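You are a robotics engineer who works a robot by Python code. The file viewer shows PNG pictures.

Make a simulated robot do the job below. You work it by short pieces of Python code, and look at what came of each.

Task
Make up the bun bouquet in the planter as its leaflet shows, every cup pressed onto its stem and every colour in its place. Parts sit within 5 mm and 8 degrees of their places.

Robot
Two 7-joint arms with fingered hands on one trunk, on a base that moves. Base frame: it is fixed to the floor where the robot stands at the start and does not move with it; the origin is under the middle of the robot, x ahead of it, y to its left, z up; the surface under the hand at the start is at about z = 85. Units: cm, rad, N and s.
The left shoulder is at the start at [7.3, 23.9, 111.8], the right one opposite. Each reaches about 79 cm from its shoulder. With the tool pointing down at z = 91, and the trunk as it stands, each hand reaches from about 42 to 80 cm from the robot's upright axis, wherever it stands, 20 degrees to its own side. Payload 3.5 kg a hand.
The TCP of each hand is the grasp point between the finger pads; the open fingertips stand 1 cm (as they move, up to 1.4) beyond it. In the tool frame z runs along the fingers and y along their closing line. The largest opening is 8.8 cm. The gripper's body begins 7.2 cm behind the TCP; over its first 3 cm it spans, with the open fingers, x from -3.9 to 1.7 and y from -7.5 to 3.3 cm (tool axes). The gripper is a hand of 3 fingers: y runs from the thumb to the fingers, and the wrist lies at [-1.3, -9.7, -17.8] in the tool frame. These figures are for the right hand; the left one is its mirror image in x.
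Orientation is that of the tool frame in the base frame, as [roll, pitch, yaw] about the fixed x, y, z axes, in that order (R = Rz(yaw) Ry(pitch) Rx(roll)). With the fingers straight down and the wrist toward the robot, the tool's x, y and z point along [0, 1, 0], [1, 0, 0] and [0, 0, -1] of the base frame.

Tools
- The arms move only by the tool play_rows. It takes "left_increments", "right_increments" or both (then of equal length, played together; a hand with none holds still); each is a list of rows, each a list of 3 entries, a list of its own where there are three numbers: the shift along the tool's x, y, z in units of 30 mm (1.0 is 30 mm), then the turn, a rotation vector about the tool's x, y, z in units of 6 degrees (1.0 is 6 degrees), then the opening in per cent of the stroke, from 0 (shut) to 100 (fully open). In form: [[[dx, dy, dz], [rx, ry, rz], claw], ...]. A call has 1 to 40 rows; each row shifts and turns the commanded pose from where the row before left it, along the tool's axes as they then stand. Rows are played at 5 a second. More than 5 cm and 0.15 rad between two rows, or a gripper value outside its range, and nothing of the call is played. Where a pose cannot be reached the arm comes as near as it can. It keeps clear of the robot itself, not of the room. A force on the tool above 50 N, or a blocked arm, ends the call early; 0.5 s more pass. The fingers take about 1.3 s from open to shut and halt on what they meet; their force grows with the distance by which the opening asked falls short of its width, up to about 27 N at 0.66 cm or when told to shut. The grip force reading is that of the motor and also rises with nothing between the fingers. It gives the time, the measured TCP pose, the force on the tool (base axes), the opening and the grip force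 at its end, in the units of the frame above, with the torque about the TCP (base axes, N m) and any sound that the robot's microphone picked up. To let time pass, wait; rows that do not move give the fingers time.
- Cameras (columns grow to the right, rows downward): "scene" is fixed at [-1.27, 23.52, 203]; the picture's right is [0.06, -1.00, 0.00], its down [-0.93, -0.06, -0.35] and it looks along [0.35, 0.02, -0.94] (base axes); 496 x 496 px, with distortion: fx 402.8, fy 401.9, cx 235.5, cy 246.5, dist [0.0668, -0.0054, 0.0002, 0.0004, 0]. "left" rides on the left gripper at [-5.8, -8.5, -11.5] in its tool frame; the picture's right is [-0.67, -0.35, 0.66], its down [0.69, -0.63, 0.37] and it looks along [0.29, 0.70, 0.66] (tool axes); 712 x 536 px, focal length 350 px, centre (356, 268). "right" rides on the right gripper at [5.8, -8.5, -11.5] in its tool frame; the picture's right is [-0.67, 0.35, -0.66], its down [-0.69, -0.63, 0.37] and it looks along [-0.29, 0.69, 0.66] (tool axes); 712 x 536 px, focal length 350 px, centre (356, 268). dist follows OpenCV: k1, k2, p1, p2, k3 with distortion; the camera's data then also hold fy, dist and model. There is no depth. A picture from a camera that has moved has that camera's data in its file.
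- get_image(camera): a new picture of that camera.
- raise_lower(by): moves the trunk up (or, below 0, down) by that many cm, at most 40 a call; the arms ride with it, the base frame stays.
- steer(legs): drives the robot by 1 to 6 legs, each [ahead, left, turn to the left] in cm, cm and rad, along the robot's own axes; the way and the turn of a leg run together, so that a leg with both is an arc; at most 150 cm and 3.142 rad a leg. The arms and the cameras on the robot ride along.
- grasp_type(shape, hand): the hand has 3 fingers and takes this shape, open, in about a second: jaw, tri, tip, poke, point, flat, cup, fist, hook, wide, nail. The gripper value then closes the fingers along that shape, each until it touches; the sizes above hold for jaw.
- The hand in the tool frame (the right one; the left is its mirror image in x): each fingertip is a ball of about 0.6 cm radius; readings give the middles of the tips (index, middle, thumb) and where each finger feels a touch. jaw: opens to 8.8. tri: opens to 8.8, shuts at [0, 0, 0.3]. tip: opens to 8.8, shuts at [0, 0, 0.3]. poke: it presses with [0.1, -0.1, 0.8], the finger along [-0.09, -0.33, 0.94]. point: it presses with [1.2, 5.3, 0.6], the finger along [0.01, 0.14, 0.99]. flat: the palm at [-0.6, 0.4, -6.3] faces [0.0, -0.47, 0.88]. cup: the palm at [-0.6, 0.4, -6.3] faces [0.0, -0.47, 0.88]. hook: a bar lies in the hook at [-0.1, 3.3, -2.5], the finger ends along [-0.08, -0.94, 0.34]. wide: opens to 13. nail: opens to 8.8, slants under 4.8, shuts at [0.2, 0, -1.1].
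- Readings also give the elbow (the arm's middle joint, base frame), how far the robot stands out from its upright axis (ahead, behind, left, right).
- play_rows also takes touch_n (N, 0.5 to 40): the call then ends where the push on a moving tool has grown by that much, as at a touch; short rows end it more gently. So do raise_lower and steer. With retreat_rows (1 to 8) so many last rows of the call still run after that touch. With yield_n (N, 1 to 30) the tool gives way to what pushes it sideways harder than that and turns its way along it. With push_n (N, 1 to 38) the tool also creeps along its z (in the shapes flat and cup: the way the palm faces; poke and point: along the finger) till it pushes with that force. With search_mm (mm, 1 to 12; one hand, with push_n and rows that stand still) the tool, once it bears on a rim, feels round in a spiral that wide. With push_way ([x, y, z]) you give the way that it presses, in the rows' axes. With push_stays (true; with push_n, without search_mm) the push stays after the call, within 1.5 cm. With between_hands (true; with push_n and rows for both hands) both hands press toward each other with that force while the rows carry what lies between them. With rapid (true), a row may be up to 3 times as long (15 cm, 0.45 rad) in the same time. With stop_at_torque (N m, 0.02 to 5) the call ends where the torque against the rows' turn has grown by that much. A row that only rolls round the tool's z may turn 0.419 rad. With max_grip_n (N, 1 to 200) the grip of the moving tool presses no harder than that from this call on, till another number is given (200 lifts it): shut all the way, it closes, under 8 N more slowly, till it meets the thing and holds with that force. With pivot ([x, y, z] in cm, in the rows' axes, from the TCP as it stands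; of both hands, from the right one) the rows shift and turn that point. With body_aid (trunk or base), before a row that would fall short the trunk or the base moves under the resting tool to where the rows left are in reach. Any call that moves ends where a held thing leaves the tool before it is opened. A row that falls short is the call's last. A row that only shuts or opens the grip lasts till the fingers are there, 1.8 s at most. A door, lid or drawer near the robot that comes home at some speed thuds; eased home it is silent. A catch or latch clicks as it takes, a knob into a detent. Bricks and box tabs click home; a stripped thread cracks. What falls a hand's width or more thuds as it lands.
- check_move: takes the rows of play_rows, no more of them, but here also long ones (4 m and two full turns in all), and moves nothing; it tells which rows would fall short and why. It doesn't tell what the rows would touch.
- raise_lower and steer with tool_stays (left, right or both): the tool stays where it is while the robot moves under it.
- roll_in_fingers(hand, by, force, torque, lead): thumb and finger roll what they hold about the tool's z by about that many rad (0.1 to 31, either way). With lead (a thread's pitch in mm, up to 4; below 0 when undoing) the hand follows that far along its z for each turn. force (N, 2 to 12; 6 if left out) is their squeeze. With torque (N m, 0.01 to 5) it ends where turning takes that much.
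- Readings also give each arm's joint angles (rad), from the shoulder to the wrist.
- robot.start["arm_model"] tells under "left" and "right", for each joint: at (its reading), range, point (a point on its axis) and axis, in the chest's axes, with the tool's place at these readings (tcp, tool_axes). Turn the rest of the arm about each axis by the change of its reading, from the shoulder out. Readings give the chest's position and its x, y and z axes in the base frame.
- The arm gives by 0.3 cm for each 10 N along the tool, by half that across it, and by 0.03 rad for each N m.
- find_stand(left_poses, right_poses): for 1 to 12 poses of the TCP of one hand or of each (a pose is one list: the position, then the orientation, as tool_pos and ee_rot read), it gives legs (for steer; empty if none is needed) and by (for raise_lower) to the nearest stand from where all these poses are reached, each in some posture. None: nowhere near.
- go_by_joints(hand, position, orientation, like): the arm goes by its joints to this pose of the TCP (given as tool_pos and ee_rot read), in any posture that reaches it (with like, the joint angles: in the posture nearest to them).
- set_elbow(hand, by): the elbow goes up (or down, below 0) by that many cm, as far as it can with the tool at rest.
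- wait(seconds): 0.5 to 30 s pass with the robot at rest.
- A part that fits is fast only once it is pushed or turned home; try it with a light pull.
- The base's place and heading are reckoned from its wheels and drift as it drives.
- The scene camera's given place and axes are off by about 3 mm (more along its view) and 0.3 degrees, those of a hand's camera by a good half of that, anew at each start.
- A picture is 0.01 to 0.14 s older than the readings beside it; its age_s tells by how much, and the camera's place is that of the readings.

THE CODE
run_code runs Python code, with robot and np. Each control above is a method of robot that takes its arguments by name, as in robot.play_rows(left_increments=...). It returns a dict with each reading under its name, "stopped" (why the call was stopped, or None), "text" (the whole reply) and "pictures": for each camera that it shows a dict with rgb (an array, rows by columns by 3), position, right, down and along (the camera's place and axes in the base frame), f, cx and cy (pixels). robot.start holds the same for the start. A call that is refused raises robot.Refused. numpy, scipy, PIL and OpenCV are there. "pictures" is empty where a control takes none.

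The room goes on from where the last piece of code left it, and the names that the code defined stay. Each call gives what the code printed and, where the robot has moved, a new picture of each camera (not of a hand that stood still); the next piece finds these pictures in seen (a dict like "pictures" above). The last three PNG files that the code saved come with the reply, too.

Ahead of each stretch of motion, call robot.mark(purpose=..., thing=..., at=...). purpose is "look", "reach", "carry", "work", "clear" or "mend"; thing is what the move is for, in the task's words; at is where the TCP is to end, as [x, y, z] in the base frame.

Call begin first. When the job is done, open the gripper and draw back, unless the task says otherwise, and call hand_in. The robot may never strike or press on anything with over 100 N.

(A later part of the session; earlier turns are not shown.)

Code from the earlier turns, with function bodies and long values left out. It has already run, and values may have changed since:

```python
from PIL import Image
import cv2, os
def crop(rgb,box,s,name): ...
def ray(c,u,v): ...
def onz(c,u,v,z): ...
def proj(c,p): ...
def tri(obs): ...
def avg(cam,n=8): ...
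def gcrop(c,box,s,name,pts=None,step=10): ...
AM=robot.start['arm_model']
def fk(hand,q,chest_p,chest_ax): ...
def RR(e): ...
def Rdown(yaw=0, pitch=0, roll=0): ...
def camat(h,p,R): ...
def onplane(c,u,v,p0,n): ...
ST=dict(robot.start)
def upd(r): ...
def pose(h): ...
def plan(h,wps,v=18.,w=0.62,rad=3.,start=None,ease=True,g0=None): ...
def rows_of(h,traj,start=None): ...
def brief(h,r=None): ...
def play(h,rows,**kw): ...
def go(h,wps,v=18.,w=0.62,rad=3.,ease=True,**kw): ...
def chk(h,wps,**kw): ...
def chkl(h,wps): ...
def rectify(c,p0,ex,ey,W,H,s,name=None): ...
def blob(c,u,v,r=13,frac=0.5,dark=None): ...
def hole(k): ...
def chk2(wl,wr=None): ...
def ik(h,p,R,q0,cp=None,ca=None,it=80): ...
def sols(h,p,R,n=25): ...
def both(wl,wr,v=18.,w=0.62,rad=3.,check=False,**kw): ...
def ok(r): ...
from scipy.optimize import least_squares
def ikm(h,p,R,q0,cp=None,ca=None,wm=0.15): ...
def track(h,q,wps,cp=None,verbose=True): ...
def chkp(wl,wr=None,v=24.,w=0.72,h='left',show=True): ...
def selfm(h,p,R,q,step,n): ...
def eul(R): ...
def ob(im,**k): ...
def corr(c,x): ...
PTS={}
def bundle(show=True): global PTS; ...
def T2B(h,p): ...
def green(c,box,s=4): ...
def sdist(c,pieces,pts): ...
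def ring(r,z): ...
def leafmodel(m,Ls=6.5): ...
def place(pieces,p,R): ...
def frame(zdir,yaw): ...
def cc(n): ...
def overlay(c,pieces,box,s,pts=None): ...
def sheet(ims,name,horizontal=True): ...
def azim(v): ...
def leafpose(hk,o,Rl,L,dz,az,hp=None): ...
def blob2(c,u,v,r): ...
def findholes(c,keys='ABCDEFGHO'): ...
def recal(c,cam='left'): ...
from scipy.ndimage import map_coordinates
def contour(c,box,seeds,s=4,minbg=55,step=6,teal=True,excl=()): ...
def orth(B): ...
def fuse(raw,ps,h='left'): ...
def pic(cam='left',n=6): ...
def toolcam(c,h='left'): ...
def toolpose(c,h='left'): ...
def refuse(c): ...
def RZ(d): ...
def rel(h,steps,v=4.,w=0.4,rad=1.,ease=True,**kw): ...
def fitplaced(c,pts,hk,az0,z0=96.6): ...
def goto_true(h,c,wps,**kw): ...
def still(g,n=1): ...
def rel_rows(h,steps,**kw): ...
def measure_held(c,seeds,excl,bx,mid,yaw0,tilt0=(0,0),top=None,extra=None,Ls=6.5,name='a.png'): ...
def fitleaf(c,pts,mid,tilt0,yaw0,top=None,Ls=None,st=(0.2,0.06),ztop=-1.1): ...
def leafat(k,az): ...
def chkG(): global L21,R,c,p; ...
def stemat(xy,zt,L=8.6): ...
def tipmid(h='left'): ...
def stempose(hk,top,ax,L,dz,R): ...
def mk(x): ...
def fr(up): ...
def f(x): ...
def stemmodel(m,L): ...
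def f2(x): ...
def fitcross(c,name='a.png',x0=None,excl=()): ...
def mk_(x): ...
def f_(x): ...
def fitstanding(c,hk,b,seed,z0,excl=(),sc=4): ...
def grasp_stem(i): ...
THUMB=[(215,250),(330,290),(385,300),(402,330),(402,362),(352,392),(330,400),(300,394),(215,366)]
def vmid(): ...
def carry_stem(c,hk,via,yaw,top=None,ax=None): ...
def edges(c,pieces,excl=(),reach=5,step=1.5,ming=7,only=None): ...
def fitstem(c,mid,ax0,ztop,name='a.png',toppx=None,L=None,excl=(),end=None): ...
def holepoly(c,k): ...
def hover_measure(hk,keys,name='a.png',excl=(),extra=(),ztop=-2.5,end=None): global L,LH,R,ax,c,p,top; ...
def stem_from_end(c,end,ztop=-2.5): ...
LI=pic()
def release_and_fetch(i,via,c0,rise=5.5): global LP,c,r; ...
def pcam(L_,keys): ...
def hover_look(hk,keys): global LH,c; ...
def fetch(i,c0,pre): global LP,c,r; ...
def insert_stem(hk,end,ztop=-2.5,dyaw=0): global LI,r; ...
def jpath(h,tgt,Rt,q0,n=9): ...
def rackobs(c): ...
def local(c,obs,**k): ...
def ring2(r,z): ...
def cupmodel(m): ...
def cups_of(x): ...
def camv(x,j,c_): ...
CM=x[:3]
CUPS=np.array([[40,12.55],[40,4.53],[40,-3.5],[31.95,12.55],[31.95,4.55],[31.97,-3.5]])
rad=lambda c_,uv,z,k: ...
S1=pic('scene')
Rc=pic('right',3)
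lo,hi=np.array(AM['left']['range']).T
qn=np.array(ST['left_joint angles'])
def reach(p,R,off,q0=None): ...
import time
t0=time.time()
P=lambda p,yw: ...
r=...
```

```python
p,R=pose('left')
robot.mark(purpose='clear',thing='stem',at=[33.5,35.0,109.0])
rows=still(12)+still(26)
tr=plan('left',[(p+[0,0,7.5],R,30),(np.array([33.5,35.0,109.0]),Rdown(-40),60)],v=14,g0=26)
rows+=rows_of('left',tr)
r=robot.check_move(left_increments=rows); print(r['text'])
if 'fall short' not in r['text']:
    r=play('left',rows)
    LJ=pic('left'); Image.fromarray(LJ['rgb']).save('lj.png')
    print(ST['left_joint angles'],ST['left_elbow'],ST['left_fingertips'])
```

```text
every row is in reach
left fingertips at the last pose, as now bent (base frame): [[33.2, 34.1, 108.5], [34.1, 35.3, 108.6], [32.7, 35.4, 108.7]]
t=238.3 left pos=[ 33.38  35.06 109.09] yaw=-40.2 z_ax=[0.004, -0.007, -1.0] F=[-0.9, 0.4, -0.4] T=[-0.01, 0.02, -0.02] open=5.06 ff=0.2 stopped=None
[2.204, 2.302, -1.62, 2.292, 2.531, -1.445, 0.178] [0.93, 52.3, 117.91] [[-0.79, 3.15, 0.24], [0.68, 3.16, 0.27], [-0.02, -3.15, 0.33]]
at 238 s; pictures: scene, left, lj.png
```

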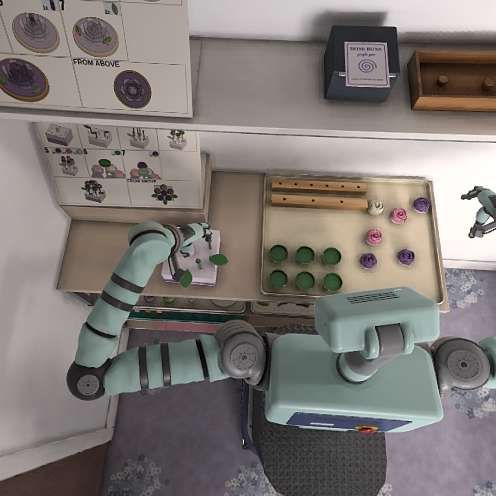

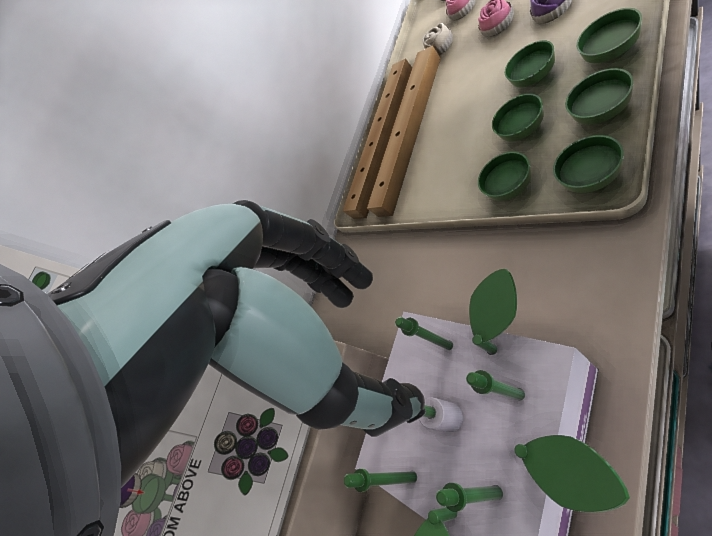

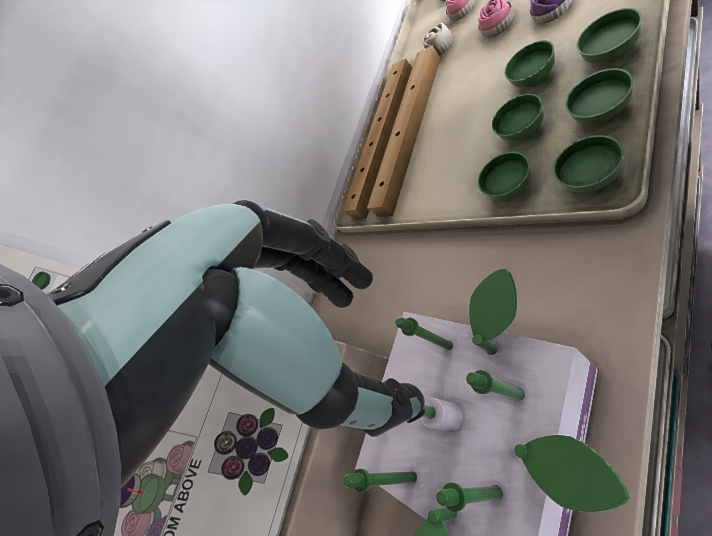

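```python
robot.mark(purpose='reach',thing='cup',at=[27.0,10.6,109.0])
r=upd(robot.steer(legs=[[-6.5,-24.5,0.0]]))
print(r['stopped'],r['robot x, y, heading'],r['left_tool_pos'],r['left_ee_rot'],r['right_tool_pos'],r['chest position'],r.get('heard'))
LK=pic('left'); Image.fromarray(LK['rgb']).save('lk.png')
print({k:np.round(v,2).tolist() for k,v in PTS.items()})
```

```text
None [-6.65, -24.71, 0.004] [26.65, 10.37, 109.07] [3.138, -0.002, 0.874] [36.45, -54.57, 113.98] [-4.11, -24.75, 111.7] None
{'hA': [42.97, 38.12, 92.92], 'hB': [38.81, 32.86, 92.91], 'hC': [35.08, 32.44, 92.92], 'hD': [32.53, 35.18, 92.92], 'hE': [30.97, 38.6, 92.91], 'hF': [32.8, 41.88, 92.91], 'hG': [35.57, 44.41, 92.91], 'hH': [39.25, 43.69, 92.91], 'hO': [37.26, 38.34, 95.92], 'l1b': [58.44, 10.93, 88.21], 'l1t': [58.17, 10.94, 92.11], 'l2t': [58.18, 1.97, 92.11], 'l3t': [58.11, -6.95, 92.17], 'pFL': [45.19, 45.65, 92.7], 'pFR': [44.5, 30.55, 92.84], 'pNL': [30.08, 46.07, 93.0], 'r1': [62.46, 14.87, 88.22], 'r2': [59.93, 14.89, 88.18], 'r3': [57.06, 14.91, 88.2], 'r4': [65.44, 14.76, 88.21], 'r5': [59.71, -14.95, 88.21], 'r6': [65.15, -15.03, 88.2], 's1b': [63.96, 12.42, 88.2], 's1t': [63.91, 12.4, 96.82], 's2b': [63.95, 7.42, 88.2], 's2t': [63.87, 7.43, 96.8], 's3b': [63.93, 2.45, 88.21], 's4b': [63.9, -2.53, 88.2], 's4t': [63.78, -2.53, 96.9], 's5b': [63.88, -7.54, 88.2], 's5t': [63.77, -7.49, 96.87], 's6b': [63.87, -12.48, 88.21], 's6t': [63.76, -12.47, 96.9], 'hr2': [63.95, 7.43, 88.2]}
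at 241 s; pictures: scene, right, left, lk.png
```

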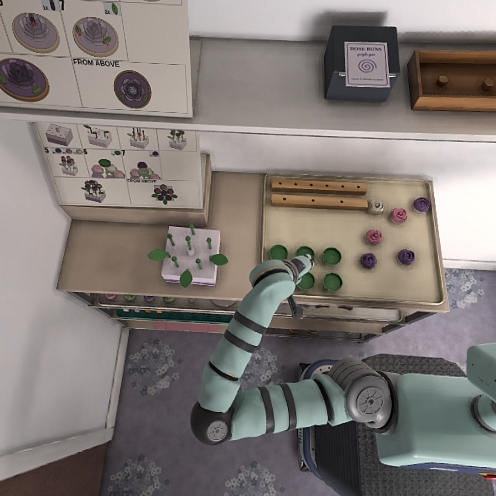

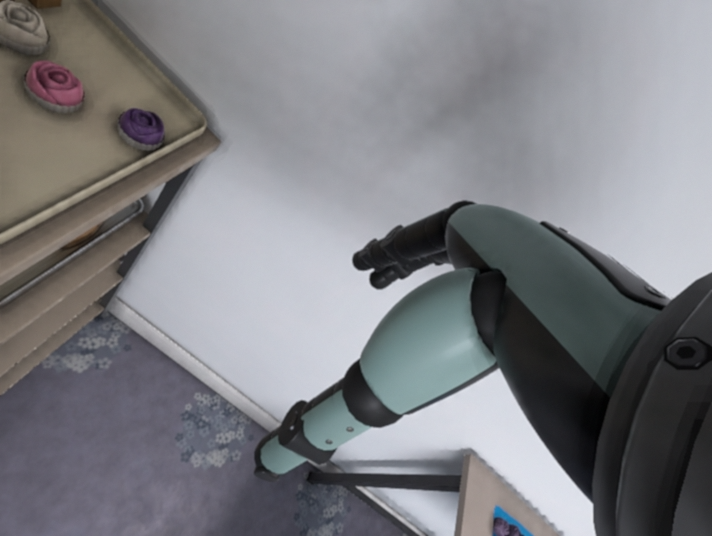

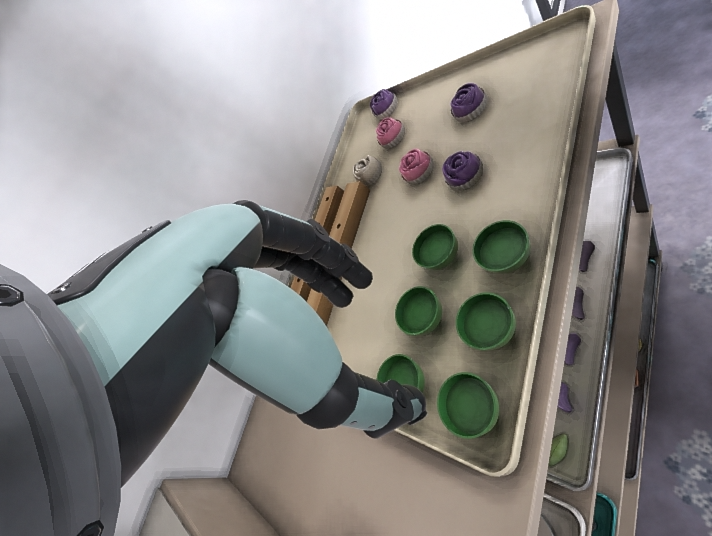

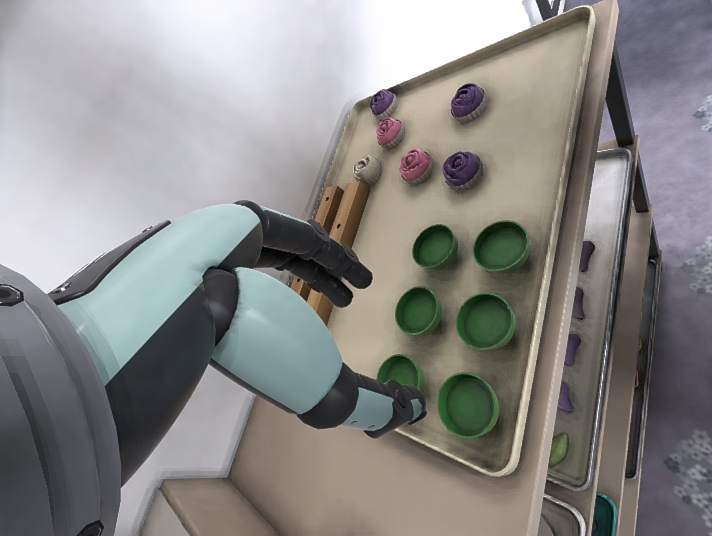

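```python
def gcont(c,seed,box=None,up=4,thr=None,excl=(),step=6):
    """outer sub-pixel contour of the green blob at seed"""
    im=c['rgb'].astype(np.float32); g=(im[...,1]-im[...,0])/(im[...,1]+im[...,0]+20)
    u,v=int(seed[0]),int(seed[1]); 
    if box is None: box=(max(u-70,0),max(v-70,0),min(u+70,712),min(v+70,536))
    x0,y0,x1,y1=box
    R_=cv2.resize(im[y0:y1,x0:x1],None,fx=up,fy=up,interpolation=cv2.INTER_CUBIC)
    G=cv2.resize(g[y0:y1,x0:x1],None,fx=up,fy=up,interpolation=cv2.INTER_LINEAR)
    m=(G>(0.10 if thr is None else thr)).astype(np.uint8)
    n,lab=cv2.connectedComponents(m); l=lab[int((v-y0+.5)*up),int((u-x0+.5)*up)]
    if l==0: return np.zeros((0,2))
    cs,_=cv2.findContours((lab==l).astype(np.uint8),cv2.RETR_EXTERNAL,cv2.CHAIN_APPROX_NONE); P=max(cs,key=len)[:,0].astype(float)
    P=(P+.5)/up-.5+[x0,y0]; k=5
    T=np.roll(P,-k,0)-np.roll(P,k,0); N=np.c_[T[:,1],-T[:,0]]; N/=np.linalg.norm(N,axis=1)[:,None]+1e-9
    if ((P-P.mean(0))*N).sum()<0: N=-N
    out=[]; red=im[...,0]; ts=np.arange(-2.5,2.51,.125)
    for q,n_ in zip(P[::step],N[::step]):
        if not(x0+2<q[0]<x1-3 and y0+2<q[1]<y1-3) or any(cv2.pointPolygonTest(np.array(e,np.float32),(float(q[0]),float(q[1])),False)>=0 for e in excl): continue
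        pr=map_coordinates(red,[q[1]+ts*n_[1],q[0]+ts*n_[0]],order=3,mode='nearest',prefilter=False)
        gr=pr[4:]-pr[:-4]; i=gr.argmax()
        if gr[i]<4 or i in(0,len(gr)-1): continue
        out.append(q+n_*ts[2+i])
    return np.array(out)
obs=[]
for c in (LJ,LK):
    o=[]
    for k,xy in enumerate(CUPS):
        uv=proj(c,np.r_[xy[:2],87.6]); pts=gcont(c,uv,excl=[THUMB]) if not(c is LK and k==0) else np.zeros((0,2))
        o.append(pts)
    obs.append(o)
print([[len(p) for p in o] for o in obs],CUPS)
def res(x):
    Rr,Rb,Hw,zr=x[:4]; d=x[4:7]; r=[]
    for k in range(6):
        xy=x[7+2*k:9+2*k]
        for j,c in enumerate((LJ,LK)):
            if len(obs[j][k])<10: continue
            q=xy if j==0 else xy+d[:2]+d[2]*np.array([-(xy[1]-4.5),xy[0]-36])
            r.append(sdist(c,place(cupmodel([Rr,Rb,Hw]),np.r_[q,zr],np.eye(3)),obs[j][k])/.5/np.sqrt(len(obs[j][k])/30))
    return np.concatenate(r+[[(zr-88.25)/.1,d[2]/.004]])
s=least_squares(res,np.r_[2.85,2.5,1.55,88.25,0,0,0,np.array(CUPS)[:,:2].ravel()],loss='soft_l1');print(s.x[:7],s.x[7:].reshape(6,2),s.cost)
x=s.x;ims=[]
for j,c in enumerate((LJ,LK)):
    pcs=[];
    for k in range(6):
        xy=x[7+2*k:9+2*k];d=x[4:7];q=xy if j==0 else xy+d[:2]+d[2]*np.array([-(xy[1]-4.5),xy[0]-36]); pcs+=place(cupmodel(x[:3]),np.r_[q,x[3]],np.eye(3))
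    ims.append(overlay(c,pcs,(460,0,660,230) if j==0 else (360,210,560,440),4,np.concatenate([o for o in obs[j] if len(o)])[::3]))
Image.fromarray(np.concatenate(ims,1)).save('a.png')
```

```text
[[76, 59, 65, 109, 0, 0], [0, 66, 57, 95, 90, 75]] [[40.   12.55]
 [40.    4.53]
 [40.   -3.5 ]
 [31.95 12.55]
 [31.95  4.55]
 [31.97 -3.5 ]]
[ 2.7   0.04  5.31 88.25  0.    0.17  0.  ] [[39.94 12.52]
 [39.91  4.56]
 [39.85 -3.45]
 [31.93 12.54]
 [31.89  4.59]
 [31.87 -3.43]] 256.35329439992137
at 241 s; pictures: a.png
```

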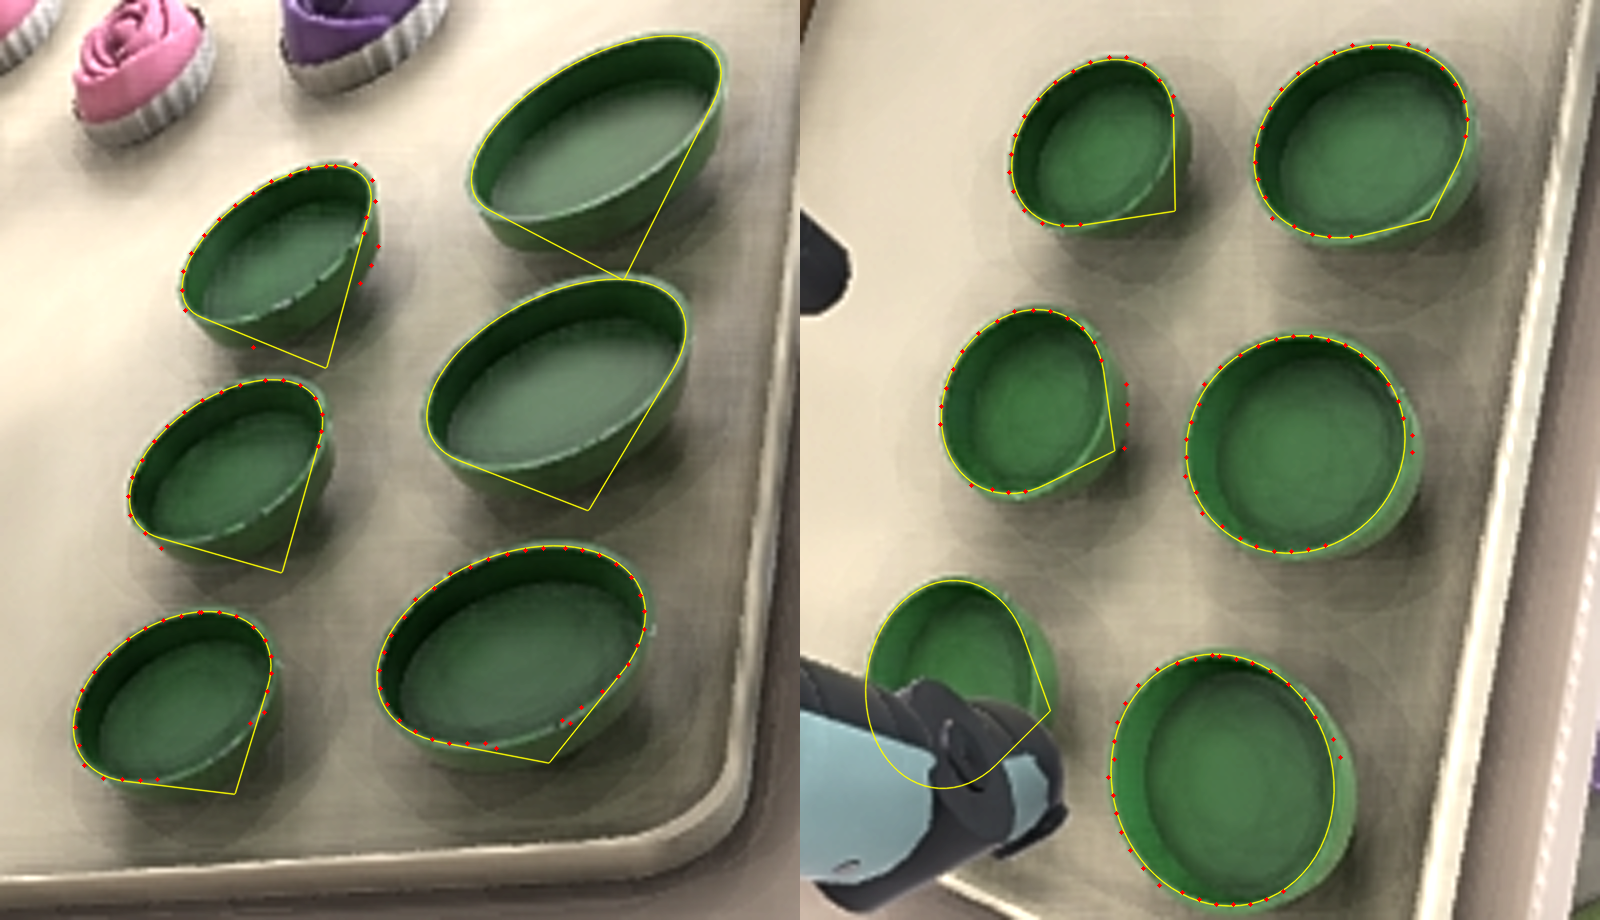

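```python
def gcont(c,seed,box=None,up=4,thr=9,excl=(),step=6):
    im=c['rgb'].astype(np.float32); g=im[...,1]-np.maximum(im[...,0],im[...,2])
    u,v=int(seed[0]),int(seed[1])
    if box is None: box=(max(u-70,0),max(v-70,0),min(u+70,712),min(v+70,536))
    x0,y0,x1,y1=box
    G=cv2.resize(g[y0:y1,x0:x1],None,fx=up,fy=up,interpolation=cv2.INTER_LINEAR)
    m=(G>thr).astype(np.uint8)
    n,lab=cv2.connectedComponents(m); l=lab[int((v-y0+.5)*up),int((u-x0+.5)*up)]
    if l==0: return np.zeros((0,2))
    cs,_=cv2.findContours((lab==l).astype(np.uint8),cv2.RETR_EXTERNAL,cv2.CHAIN_APPROX_NONE); P=max(cs,key=len)[:,0].astype(float)
    P=((P+.5)/up-.5+[x0,y0])[::step]
    return np.array([q for q in P if x0+2<q[0]<x1-3 and y0+2<q[1]<y1-3 and not any(cv2.pointPolygonTest(np.array(e,np.float32),(float(q[0]),float(q[1])),False)>=0 for e in excl)])
obs=[]
for c in (LJ,LK):
    o=[]
    for k,xy in enumerate(CUPS):
        uv=proj(c,np.r_[xy[:2],88.0]+[1.5,0,0]); pts=gcont(c,uv,excl=[THUMB]) if not(c is LK and k==0) else np.zeros((0,2))
        if len(pts): pts=pts[abs(sdist(c,place(cupmodel([2.85,2.5,1.55]),np.r_[xy,88.25],np.eye(3)),pts))<4]
        o.append(pts)
    obs.append(o)
print([[len(p) for p in o] for o in obs])
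s=least_squares(res,np.r_[2.85,2.5,1.55,88.25,0,0,0,np.array(CUPS)[:,:2].ravel()],loss='soft_l1');print(s.x[:7],np.degrees(s.x[6]),s.x[7:].reshape(6,2),s.cost)
x=s.x;ims=[]
for j,c in enumerate((LJ,LK)):
    pcs=[];
    for k in range(6):
        xy=x[7+2*k:9+2*k];d=x[4:7];q=xy if j==0 else xy+d[:2]+d[2]*np.array([-(xy[1]-4.5),xy[0]-36]); pcs+=place(cupmodel(x[:3]),np.r_[q,x[3]],np.eye(3))
    ims.append(overlay(c,pcs,(460,0,660,230) if j==0 else (360,210,560,440),4,np.concatenate([o for o in obs[j] if len(o)])[::3]))
Image.fromarray(np.concatenate(ims,1)).save('a.png')
gcrop(LK,(340,70,500,210),7,'b.png')
```

```text
[[95, 93, 89, 122, 115, 111], [0, 84, 86, 122, 113, 105]]
[ 2.85  2.4   1.36 88.25 -0.09  0.18  0.01] 0.3989859571348796 [[39.88 12.49]
 [39.8   4.54]
 [39.8  -3.39]
 [31.9  12.54]
 [31.87  4.58]
 [31.83 -3.33]] 206.85303366059878
at 241 s; pictures: a.png, b.png
```

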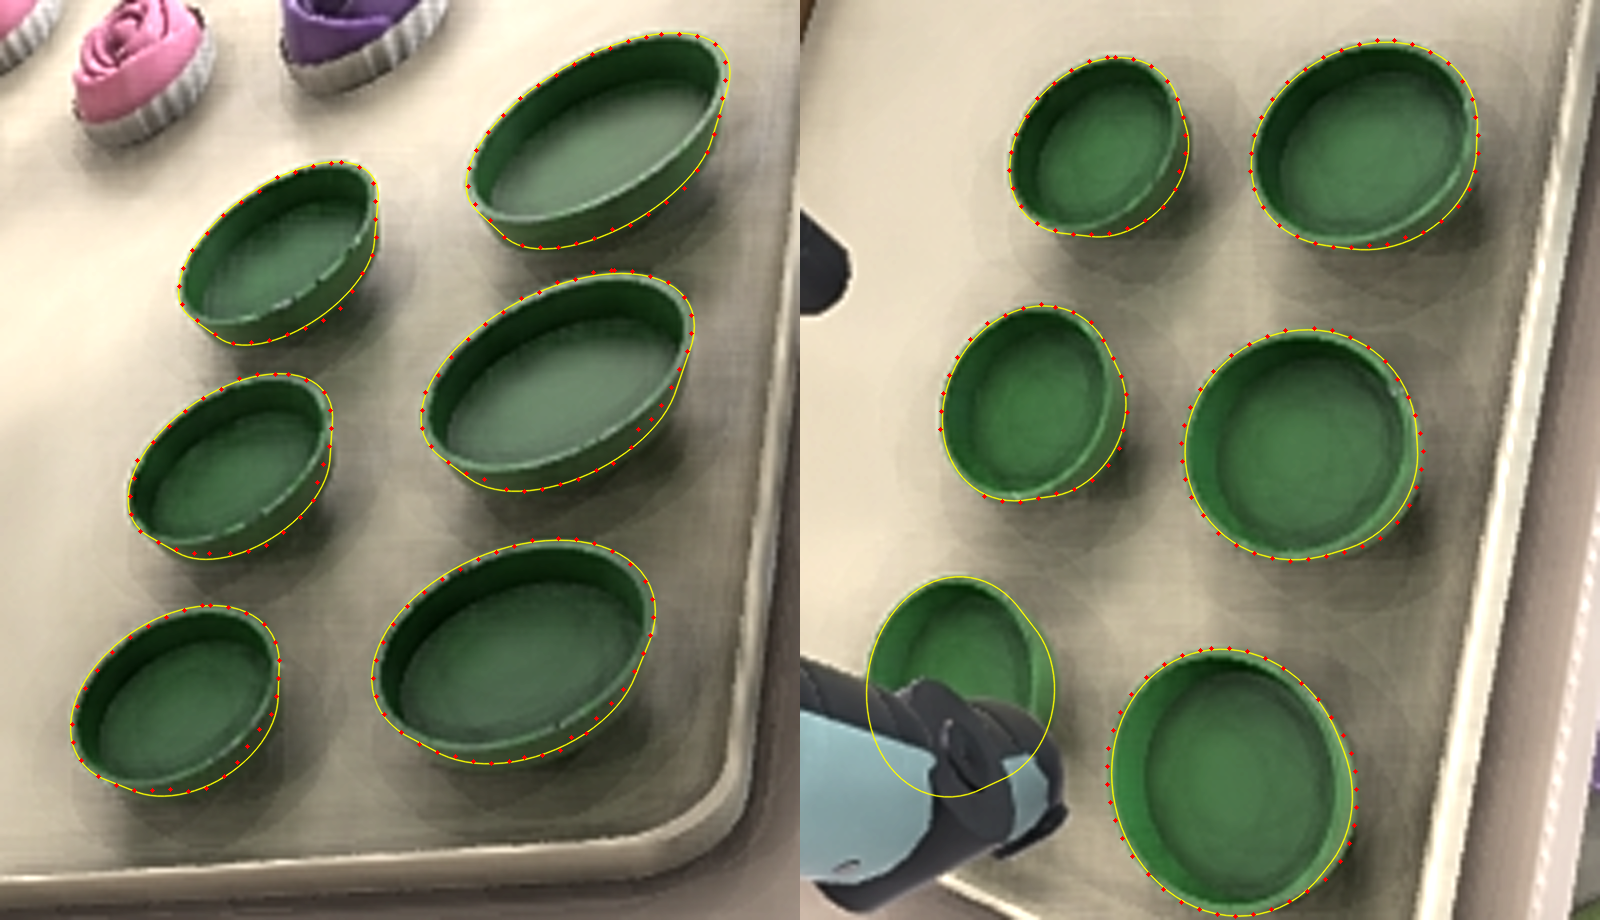

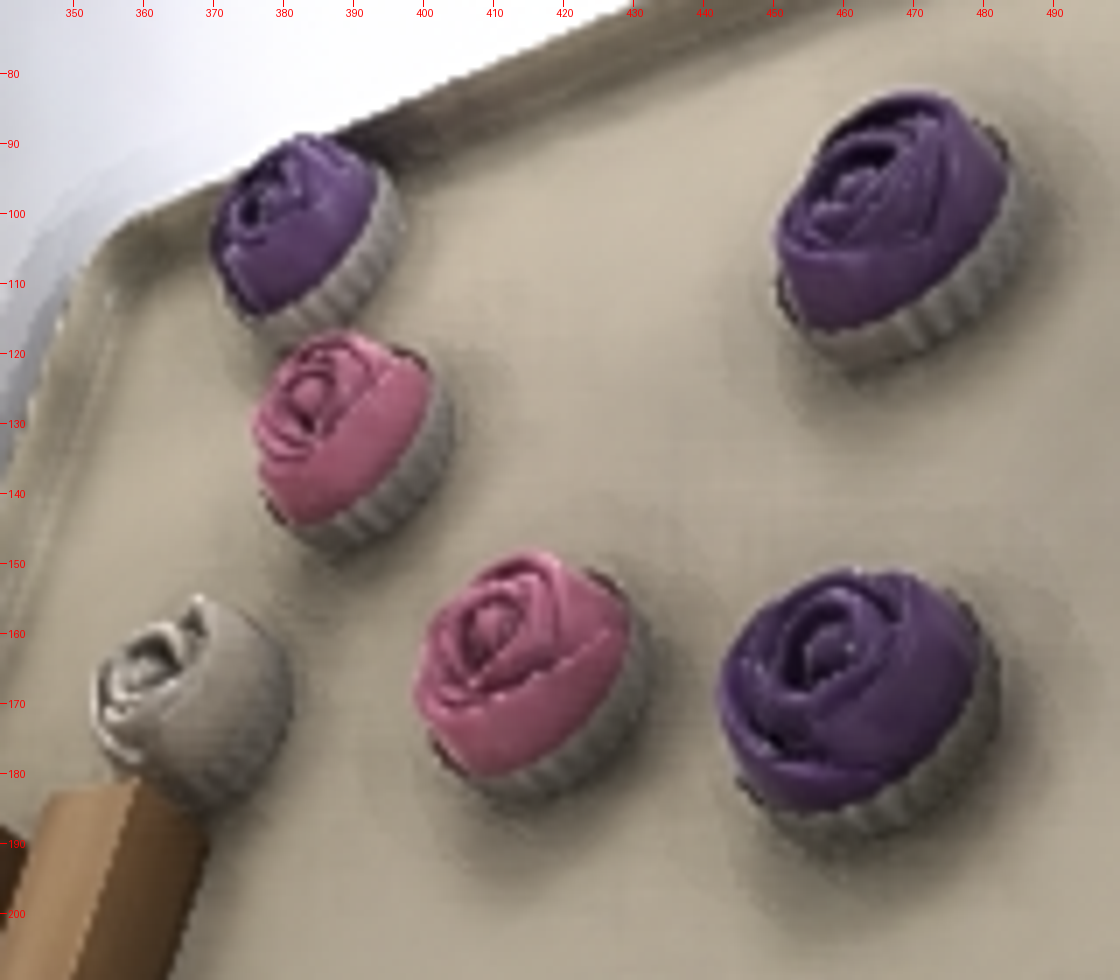

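```python
CUP2=np.array([x[7+2*k:9+2*k]+x[4:6]+x[6]*np.array([-(x[8+2*k]-4.5),x[7+2*k]-36]) for k in range(6)]);print(CUP2)
robot.mark(purpose='reach',thing='cup',at=[*CUP2[3],87.8])
tg=np.r_[CUP2[3],90.8]
r=goto_true('left',LK,[(tg+[-0.6,-0.2,6],Rdown(-46),82),(tg,Rdown(-48),82)],v=16)
C1=pic('left'); print(ST['left_joint angles'],ST['left_elbow'],ST['left_fingertips'],toolpose(C1)[0])
Image.fromarray(overlay(C1,place(cupmodel([2.85,2.4,1.36]),np.r_[CUP2[3],88.25],np.eye(3)),(280,200,560,480),3.5)).save('a.png')
```

```text
[[39.73 12.7 ]
 [39.71  4.75]
 [39.76 -3.18]
 [31.75 12.7 ]
 [31.78  4.73]
 [31.79 -3.18]]
t=242.7 left pos=[31.66 12.7  90.66] yaw=-47.9 z_ax=[0.003, 0.0, -1.0] F=[-0.6, -1.1, 0.5] T=[0.03, 0.03, 0.0] open=7.13 ff=0.0 stopped=None
[2.061, 2.066, -2.257, 2.147, 2.236, -0.719, -0.557] [0.34, 28.18, 119.81] [[-0.83, 4.08, 0.31], [0.67, 4.05, 0.35], [-0.01, -4.25, 0.35]] [31.68 12.74 90.62]
at 243 s; pictures: scene, left, a.png
```

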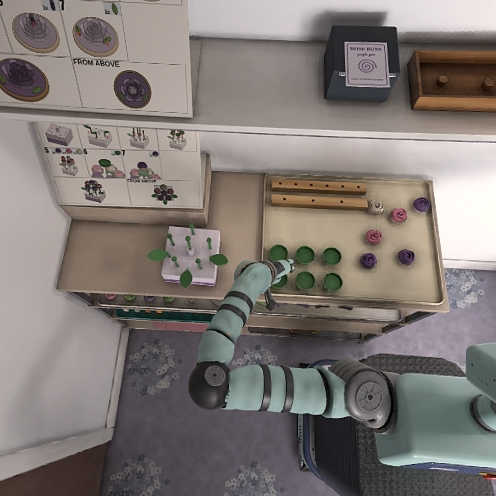

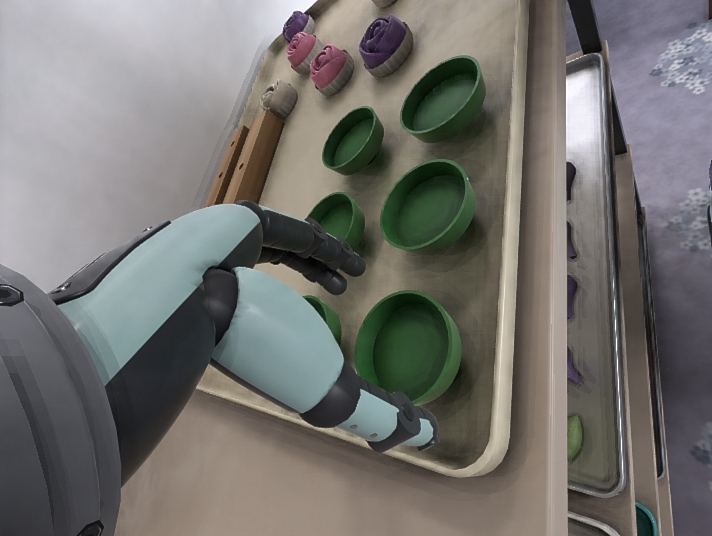

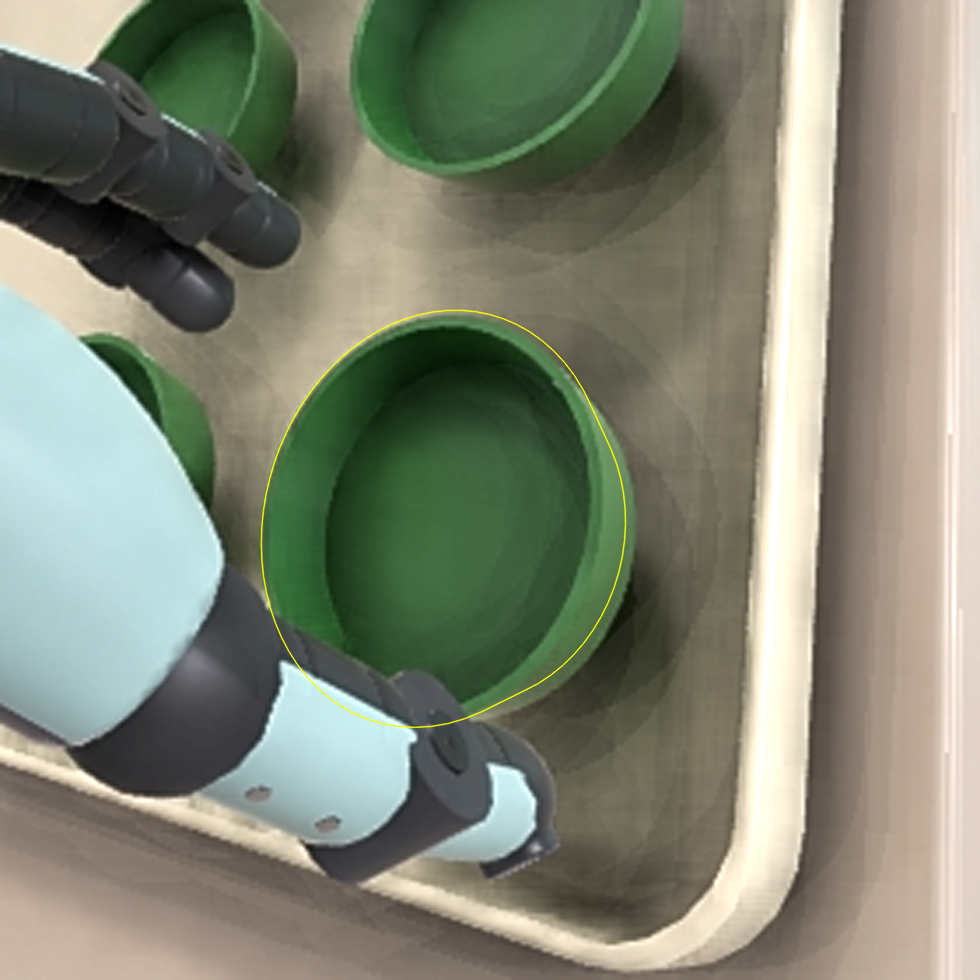

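```python
def handmask(c,grow=3):
    im=c['rgb'].astype(int); r,g,b=im[...,0],im[...,1],im[...,2]
    m=((b>=r+1)&(g-b<12)).astype(np.uint8)   # bluish-grey finger parts and mint shells
    m=cv2.morphologyEx(m,cv2.MORPH_OPEN,np.ones((3,3),np.uint8))
    return cv2.dilate(m,np.ones((2*grow+1,2*grow+1),np.uint8))>0
def cuppts(c,P,R=np.eye(3),m=None,tol=6,box=None):
    pcs=place(cupmodel(CM if m is None else m),P,R); uv=proj(c,pcs[0]); 
    box=(int(max(uv[:,0].min()-15,0)),int(max(uv[:,1].min()-15,0)),int(min(uv[:,0].max()+15,712)),int(min(uv[:,1].max()+15,536)))
    im=c['rgb'].astype(np.float32); g=im[...,1]-np.maximum(im[...,0],im[...,2]); x0,y0,x1,y1=box; up=4
    G=cv2.resize(g[y0:y1,x0:x1],None,fx=up,fy=up,interpolation=cv2.INTER_LINEAR)
    cs,_=cv2.findContours((G>9).astype(np.uint8),cv2.RETR_EXTERNAL,cv2.CHAIN_APPROX_NONE)
    Q=np.concatenate([k[:,0] for k in cs if len(k)>60]).astype(float); Q=((Q+.5)/up-.5+[x0,y0])[::6]
    hm=handmask(c); Q=Q[(Q[:,0]>x0+2)&(Q[:,0]<x1-3)&(Q[:,1]>y0+2)&(Q[:,1]<y1-3)]
    Q=Q[~hm[Q[:,1].round().astype(int),Q[:,0].round().astype(int)]]
    return Q[abs(sdist(c,pcs,Q))<tol]
CM=[2.85,2.4,1.4]
views=[(LK,[1,2,3,4,5]),(C1,[2,3,4,5])]
O=[{k:cuppts(c,np.r_[CUP2[k],88.1]) for k in ks} for c,ks in views]
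def res2(x):
    r=[]
    for j,(c,ks) in enumerate(views):
        cc=corr(c,x[16+6*j:22+6*j])
        for k in ks: r.append(sdist(cc,place(cupmodel(x[:3]),np.r_[x[4+2*k:6+2*k],x[3]],np.eye(3)),O[j][k])/.5/np.sqrt(len(O[j][k])/30))
        r.append(x[16+6*j:19+6*j]/.06); r.append(x[19+6*j:22+6*j]/.002)
    g=x[4:16].reshape(6,2)
    r.append(((g[0]-g[3])-(g[1]-g[4]))/.03); r.append([(np.linalg.norm(g[a]-g[b])-8)/.05 for a,b in[(0,1),(1,2),(3,4),(4,5),(1,4),(2,5)]])
    return np.concatenate(r)
s=least_squares(res2,np.r_[2.85,2.4,1.4,88.1,CUP2.ravel(),np.zeros(12)],loss='soft_l1');x=s.x;print(x[:4],x[4:16].reshape(6,2),x[16:],s.cost)
cc=corr(C1,x[22:28]);pcs=sum([place(cupmodel(x[:3]),np.r_[x[4+2*k:6+2*k],x[3]],np.eye(3)) for k in range(2,6)],[])
Image.fromarray(overlay(cc,pcs,(290,40,520,420),3,np.concatenate(list(O[1].values()))[::2])).save('a.png')
gcrop(C1,(310,40,500,200),6,'b.png')
```

```text
[ 2.84  2.44  1.52 88.31] [[39.7  12.56]
 [39.78  4.57]
 [39.89 -3.46]
 [31.73 12.55]
 [31.8   4.56]
 [31.87 -3.45]] [ 0.    0.07 -0.03  0.01 -0.   -0.01 -0.01 -0.06  0.03  0.01 -0.   -0.01] 259.63946078230475
at 243 s; pictures: a.png, b.png
```

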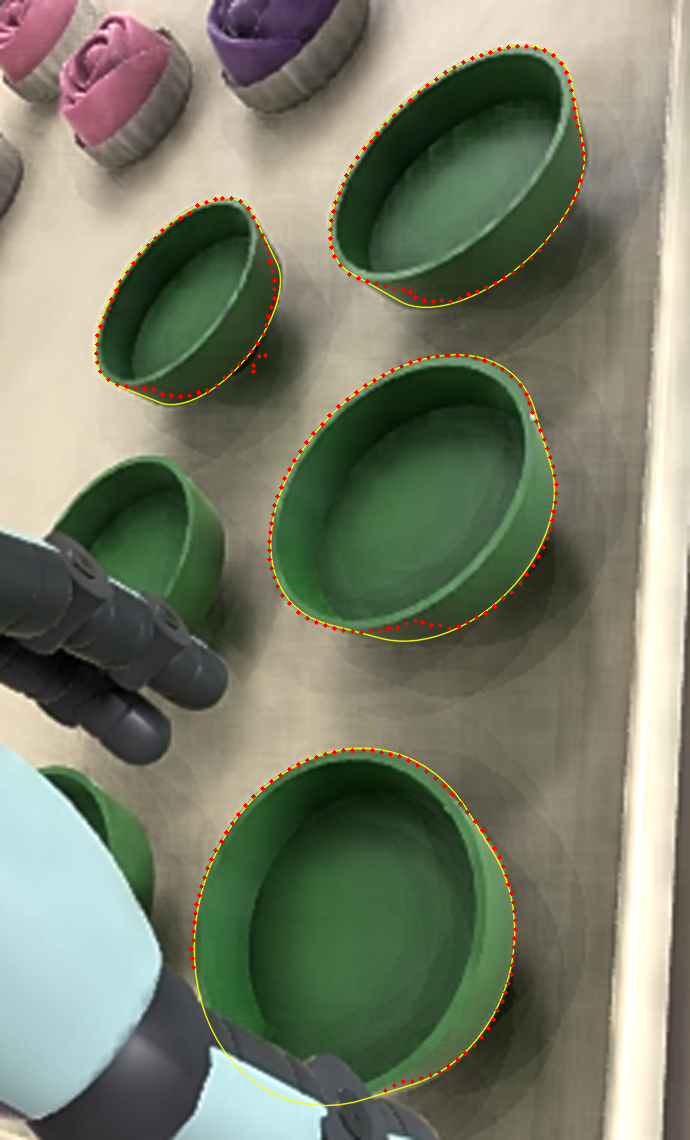

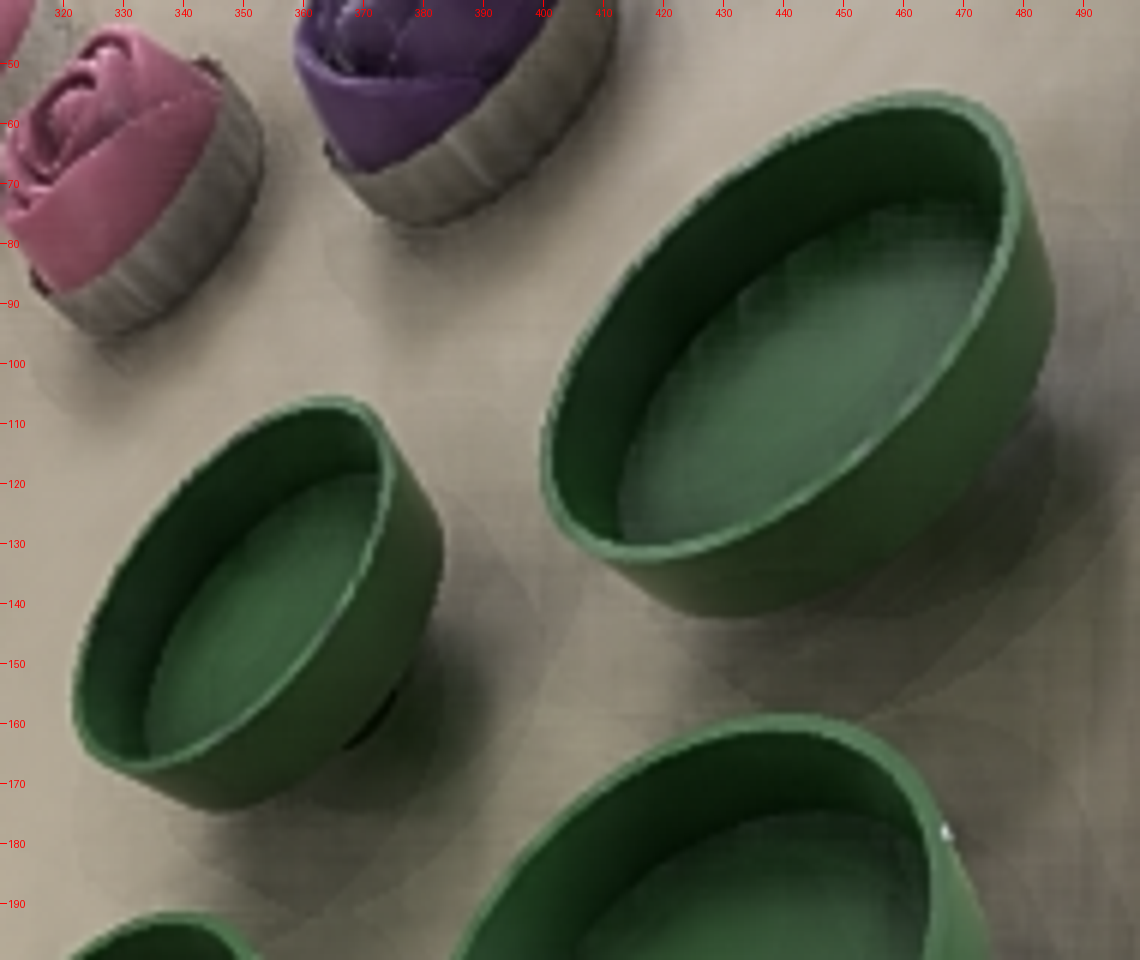

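```python
print(np.round(x[16:],4))
def rimpts(c,P,R=np.eye(3),reach=3.5,ri=2.7):
    """inner rim edge (dark wall to light rim) on the far side, ridge of the rim top on the near side"""
    im=c['rgb'].astype(np.float32); Y=im@[.3,.59,.11]; hm=handmask(c,4); far=[];near=[];outer=[]
    ts=np.arange(-reach-1,reach+1.01,.125); cam=R.T@(c['position']-P)
    for a in np.radians(np.arange(0,360,4)):
        e=np.array([np.cos(a),np.sin(a),0]); t=np.array([-e[1],e[0],0])
        q=proj(c,P+R@(e*2.77)); T=proj(c,P+R@(e*2.77+t*.05))-q; n=np.array([T[1],-T[0]]);n/=np.linalg.norm(n)
        if n@(proj(c,P+R@(e*2.87))-q)<0: n=-n
        if not(6<q[0]<705 and 6<q[1]<529) or hm[int(round(q[1])),int(round(q[0]))]: continue
        d=cam-e*2.77; facing=(e@d-0.27*d[2])/np.linalg.norm(d)   # >0: the outer wall is seen
        pr=map_coordinates(Y,[q[1]+ts*n[1],q[0]+ts*n[0]],order=3,mode='nearest',prefilter=False)
        if facing>0.12:
            k=12; g=2*pr[k:-k]-pr[:-2*k]-pr[2*k:]; i=g.argmax()
            if g[i]>8 and 0<i<len(g)-1: near.append(q+n*ts[k+i])
        elif facing<-0.1:
            B_=map_coordinates(im[...,0],[q[1]+ts*n[1],q[0]+ts*n[0]],order=3,mode='nearest',prefilter=False)
            G_=map_coordinates(im[...,1],[q[1]+ts*n[1],q[0]+ts*n[0]],order=3,mode='nearest',prefilter=False)
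            lo_,hi_=pr[:8].mean(),pr[-8:].mean()
            if hi_-lo_<25: continue
            g=pr[4:]-pr[:-4]; w=np.clip(g,0,None)**2; far.append(q+n*(w@ts[2:-2])/w.sum())
    return np.array(far).reshape(-1,2),np.array(near).reshape(-1,2)
TH3=np.linspace(0,2*np.pi,120,endpoint=False)
def ring3(r,z=0): return np.c_[r*np.cos(TH3),r*np.sin(TH3),np.full(120,z)]
g=x[4:16].reshape(6,2)
for c,ks in views:
  for k in ks:
    P=np.r_[CUP2[k],88.2]; pts=cuppts(c,P,m=x[:3])
    P=least_squares(lambda p:np.r_[sdist(c,place(cupmodel(x[:3]),p,np.eye(3)),pts)/.5,(p[2]-88.2)/.02],P,loss='soft_l1').x
    f,n=rimpts(c,P); Q=np.r_[f,n]
    s1=least_squares(lambda p:sdist(c,[ring3(2.77)+p],Q)/.3,P,loss='soft_l1')
    s2=least_squares(lambda p:sdist(c,[ring3(p[2])+[p[0],p[1],88.2]],Q)/.3,np.r_[P[:2],2.77],loss='soft_l1')
    print(k,'outline',P,'rim free z',s1.x,'rms %.2f'%(np.std(s1.fun)*.3),'z=88.2: xy,r',s2.x,len(f),len(n))
    if c is C1 and k==3: Image.fromarray(overlay(c,[ring3(2.77)+s1.x],(345,280,475,415),7,Q)).save('a.png')
```

```text
[ 0.    0.07 -0.03  0.01 -0.   -0.01 -0.01 -0.06  0.03  0.01 -0.   -0.01]
1 outline [39.82  4.73 88.21] rim free z [40.09  4.67 87.9 ] rms 0.23 z=88.2: xy,r [39.88  4.74  2.74] 53 25
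2 outline [39.94 -3.3  88.12] rim free z [40.05 -3.36 87.98] rms 0.16 z=88.2: xy,r [39.88 -3.26  2.75] 53 27
3 outline [31.62 12.69 88.6 ] rim free z [32.45 12.75 87.19] rms 0.31 z=88.2: xy,r [31.96 12.71  2.69] 61 0
4 outline [31.69  4.79 88.5 ] rim free z [32.21  4.63 87.52] rms 0.35 z=88.2: xy,r [31.89  4.77  2.71] 59 11
5 outline [31.88 -3.26 88.19] rim free z [32.11 -3.48 87.69] rms 0.22 z=88.2: xy,r [31.87 -3.25  2.73] 55 21
2 outline [40.17 -3.61 87.88] rim free z [40.06 -3.44 87.99] rms 0.19 z=88.2: xy,r [39.79 -3.17  2.73] 49 33
3 outline [31.68 12.77 88.32] rim free z [32.24 12.64 87.81] rms 0.20 z=88.2: xy,r [31.95 12.71  2.69] 31 0
4 outline [31.75  4.8  88.25] rim free z [32.08  4.59 87.88] rms 0.45 z=88.2: xy,r [31.84  4.83  2.71] 53 26
5 outline [31.94 -3.44 88.  ] rim free z [32.04 -3.56 87.89] rms 0.28 z=88.2: xy,r [31.81 -3.15  2.71] 51 32
at 243 s; pictures: a.png
```

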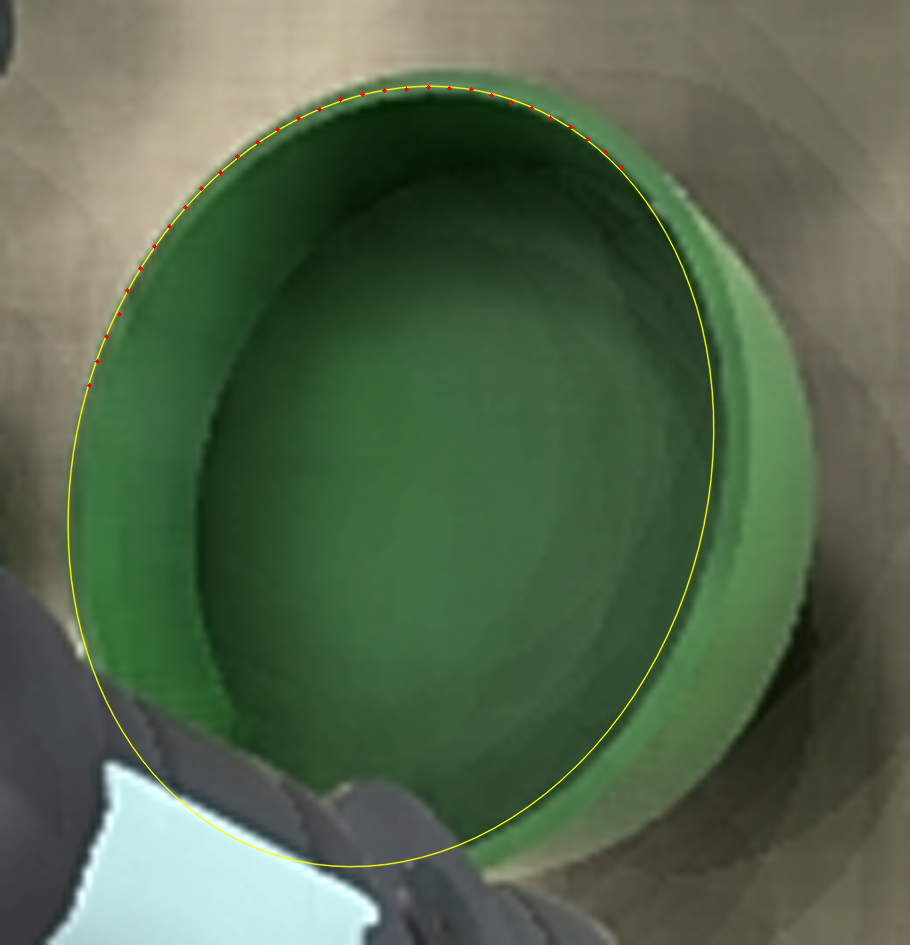

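```python
CM=[2.84,2.44,1.5]
R=Rdown(-48); tg=np.array([31.74,12.75,88.0])+R@[0.05,0.05,0]
r=goto_true('left',C1,[(tg,R,76)],v=6,extra=still(0),max_grip_n=7.5)
C2=pic('left'); print(ST['left_fingertips'],ST['left_touch'],toolpose(C2)[0])
gcrop(C2,(280,230,480,430),4.5,'a.png')
```

```text
t=245.4 left pos=[31.87 12.6  88.22] yaw=-48.2 z_ax=[-0.005, -0.002, -1.0] F=[0.3, -0.2, 0.5] T=[-0.04, 0.03, 0.01] open=5.1 ff=7.7 stopped=None
[[-0.76, 2.99, 0.4], [0.69, 2.99, 0.35], [0.0, -3.27, 0.3]] [[-0.49, 2.62, 0.32], [0.71, 2.6, 0.19], [-0.05, -2.92, 0.12]] [31.86 12.58 88.18]
at 245 s; pictures: scene, left, a.png
```

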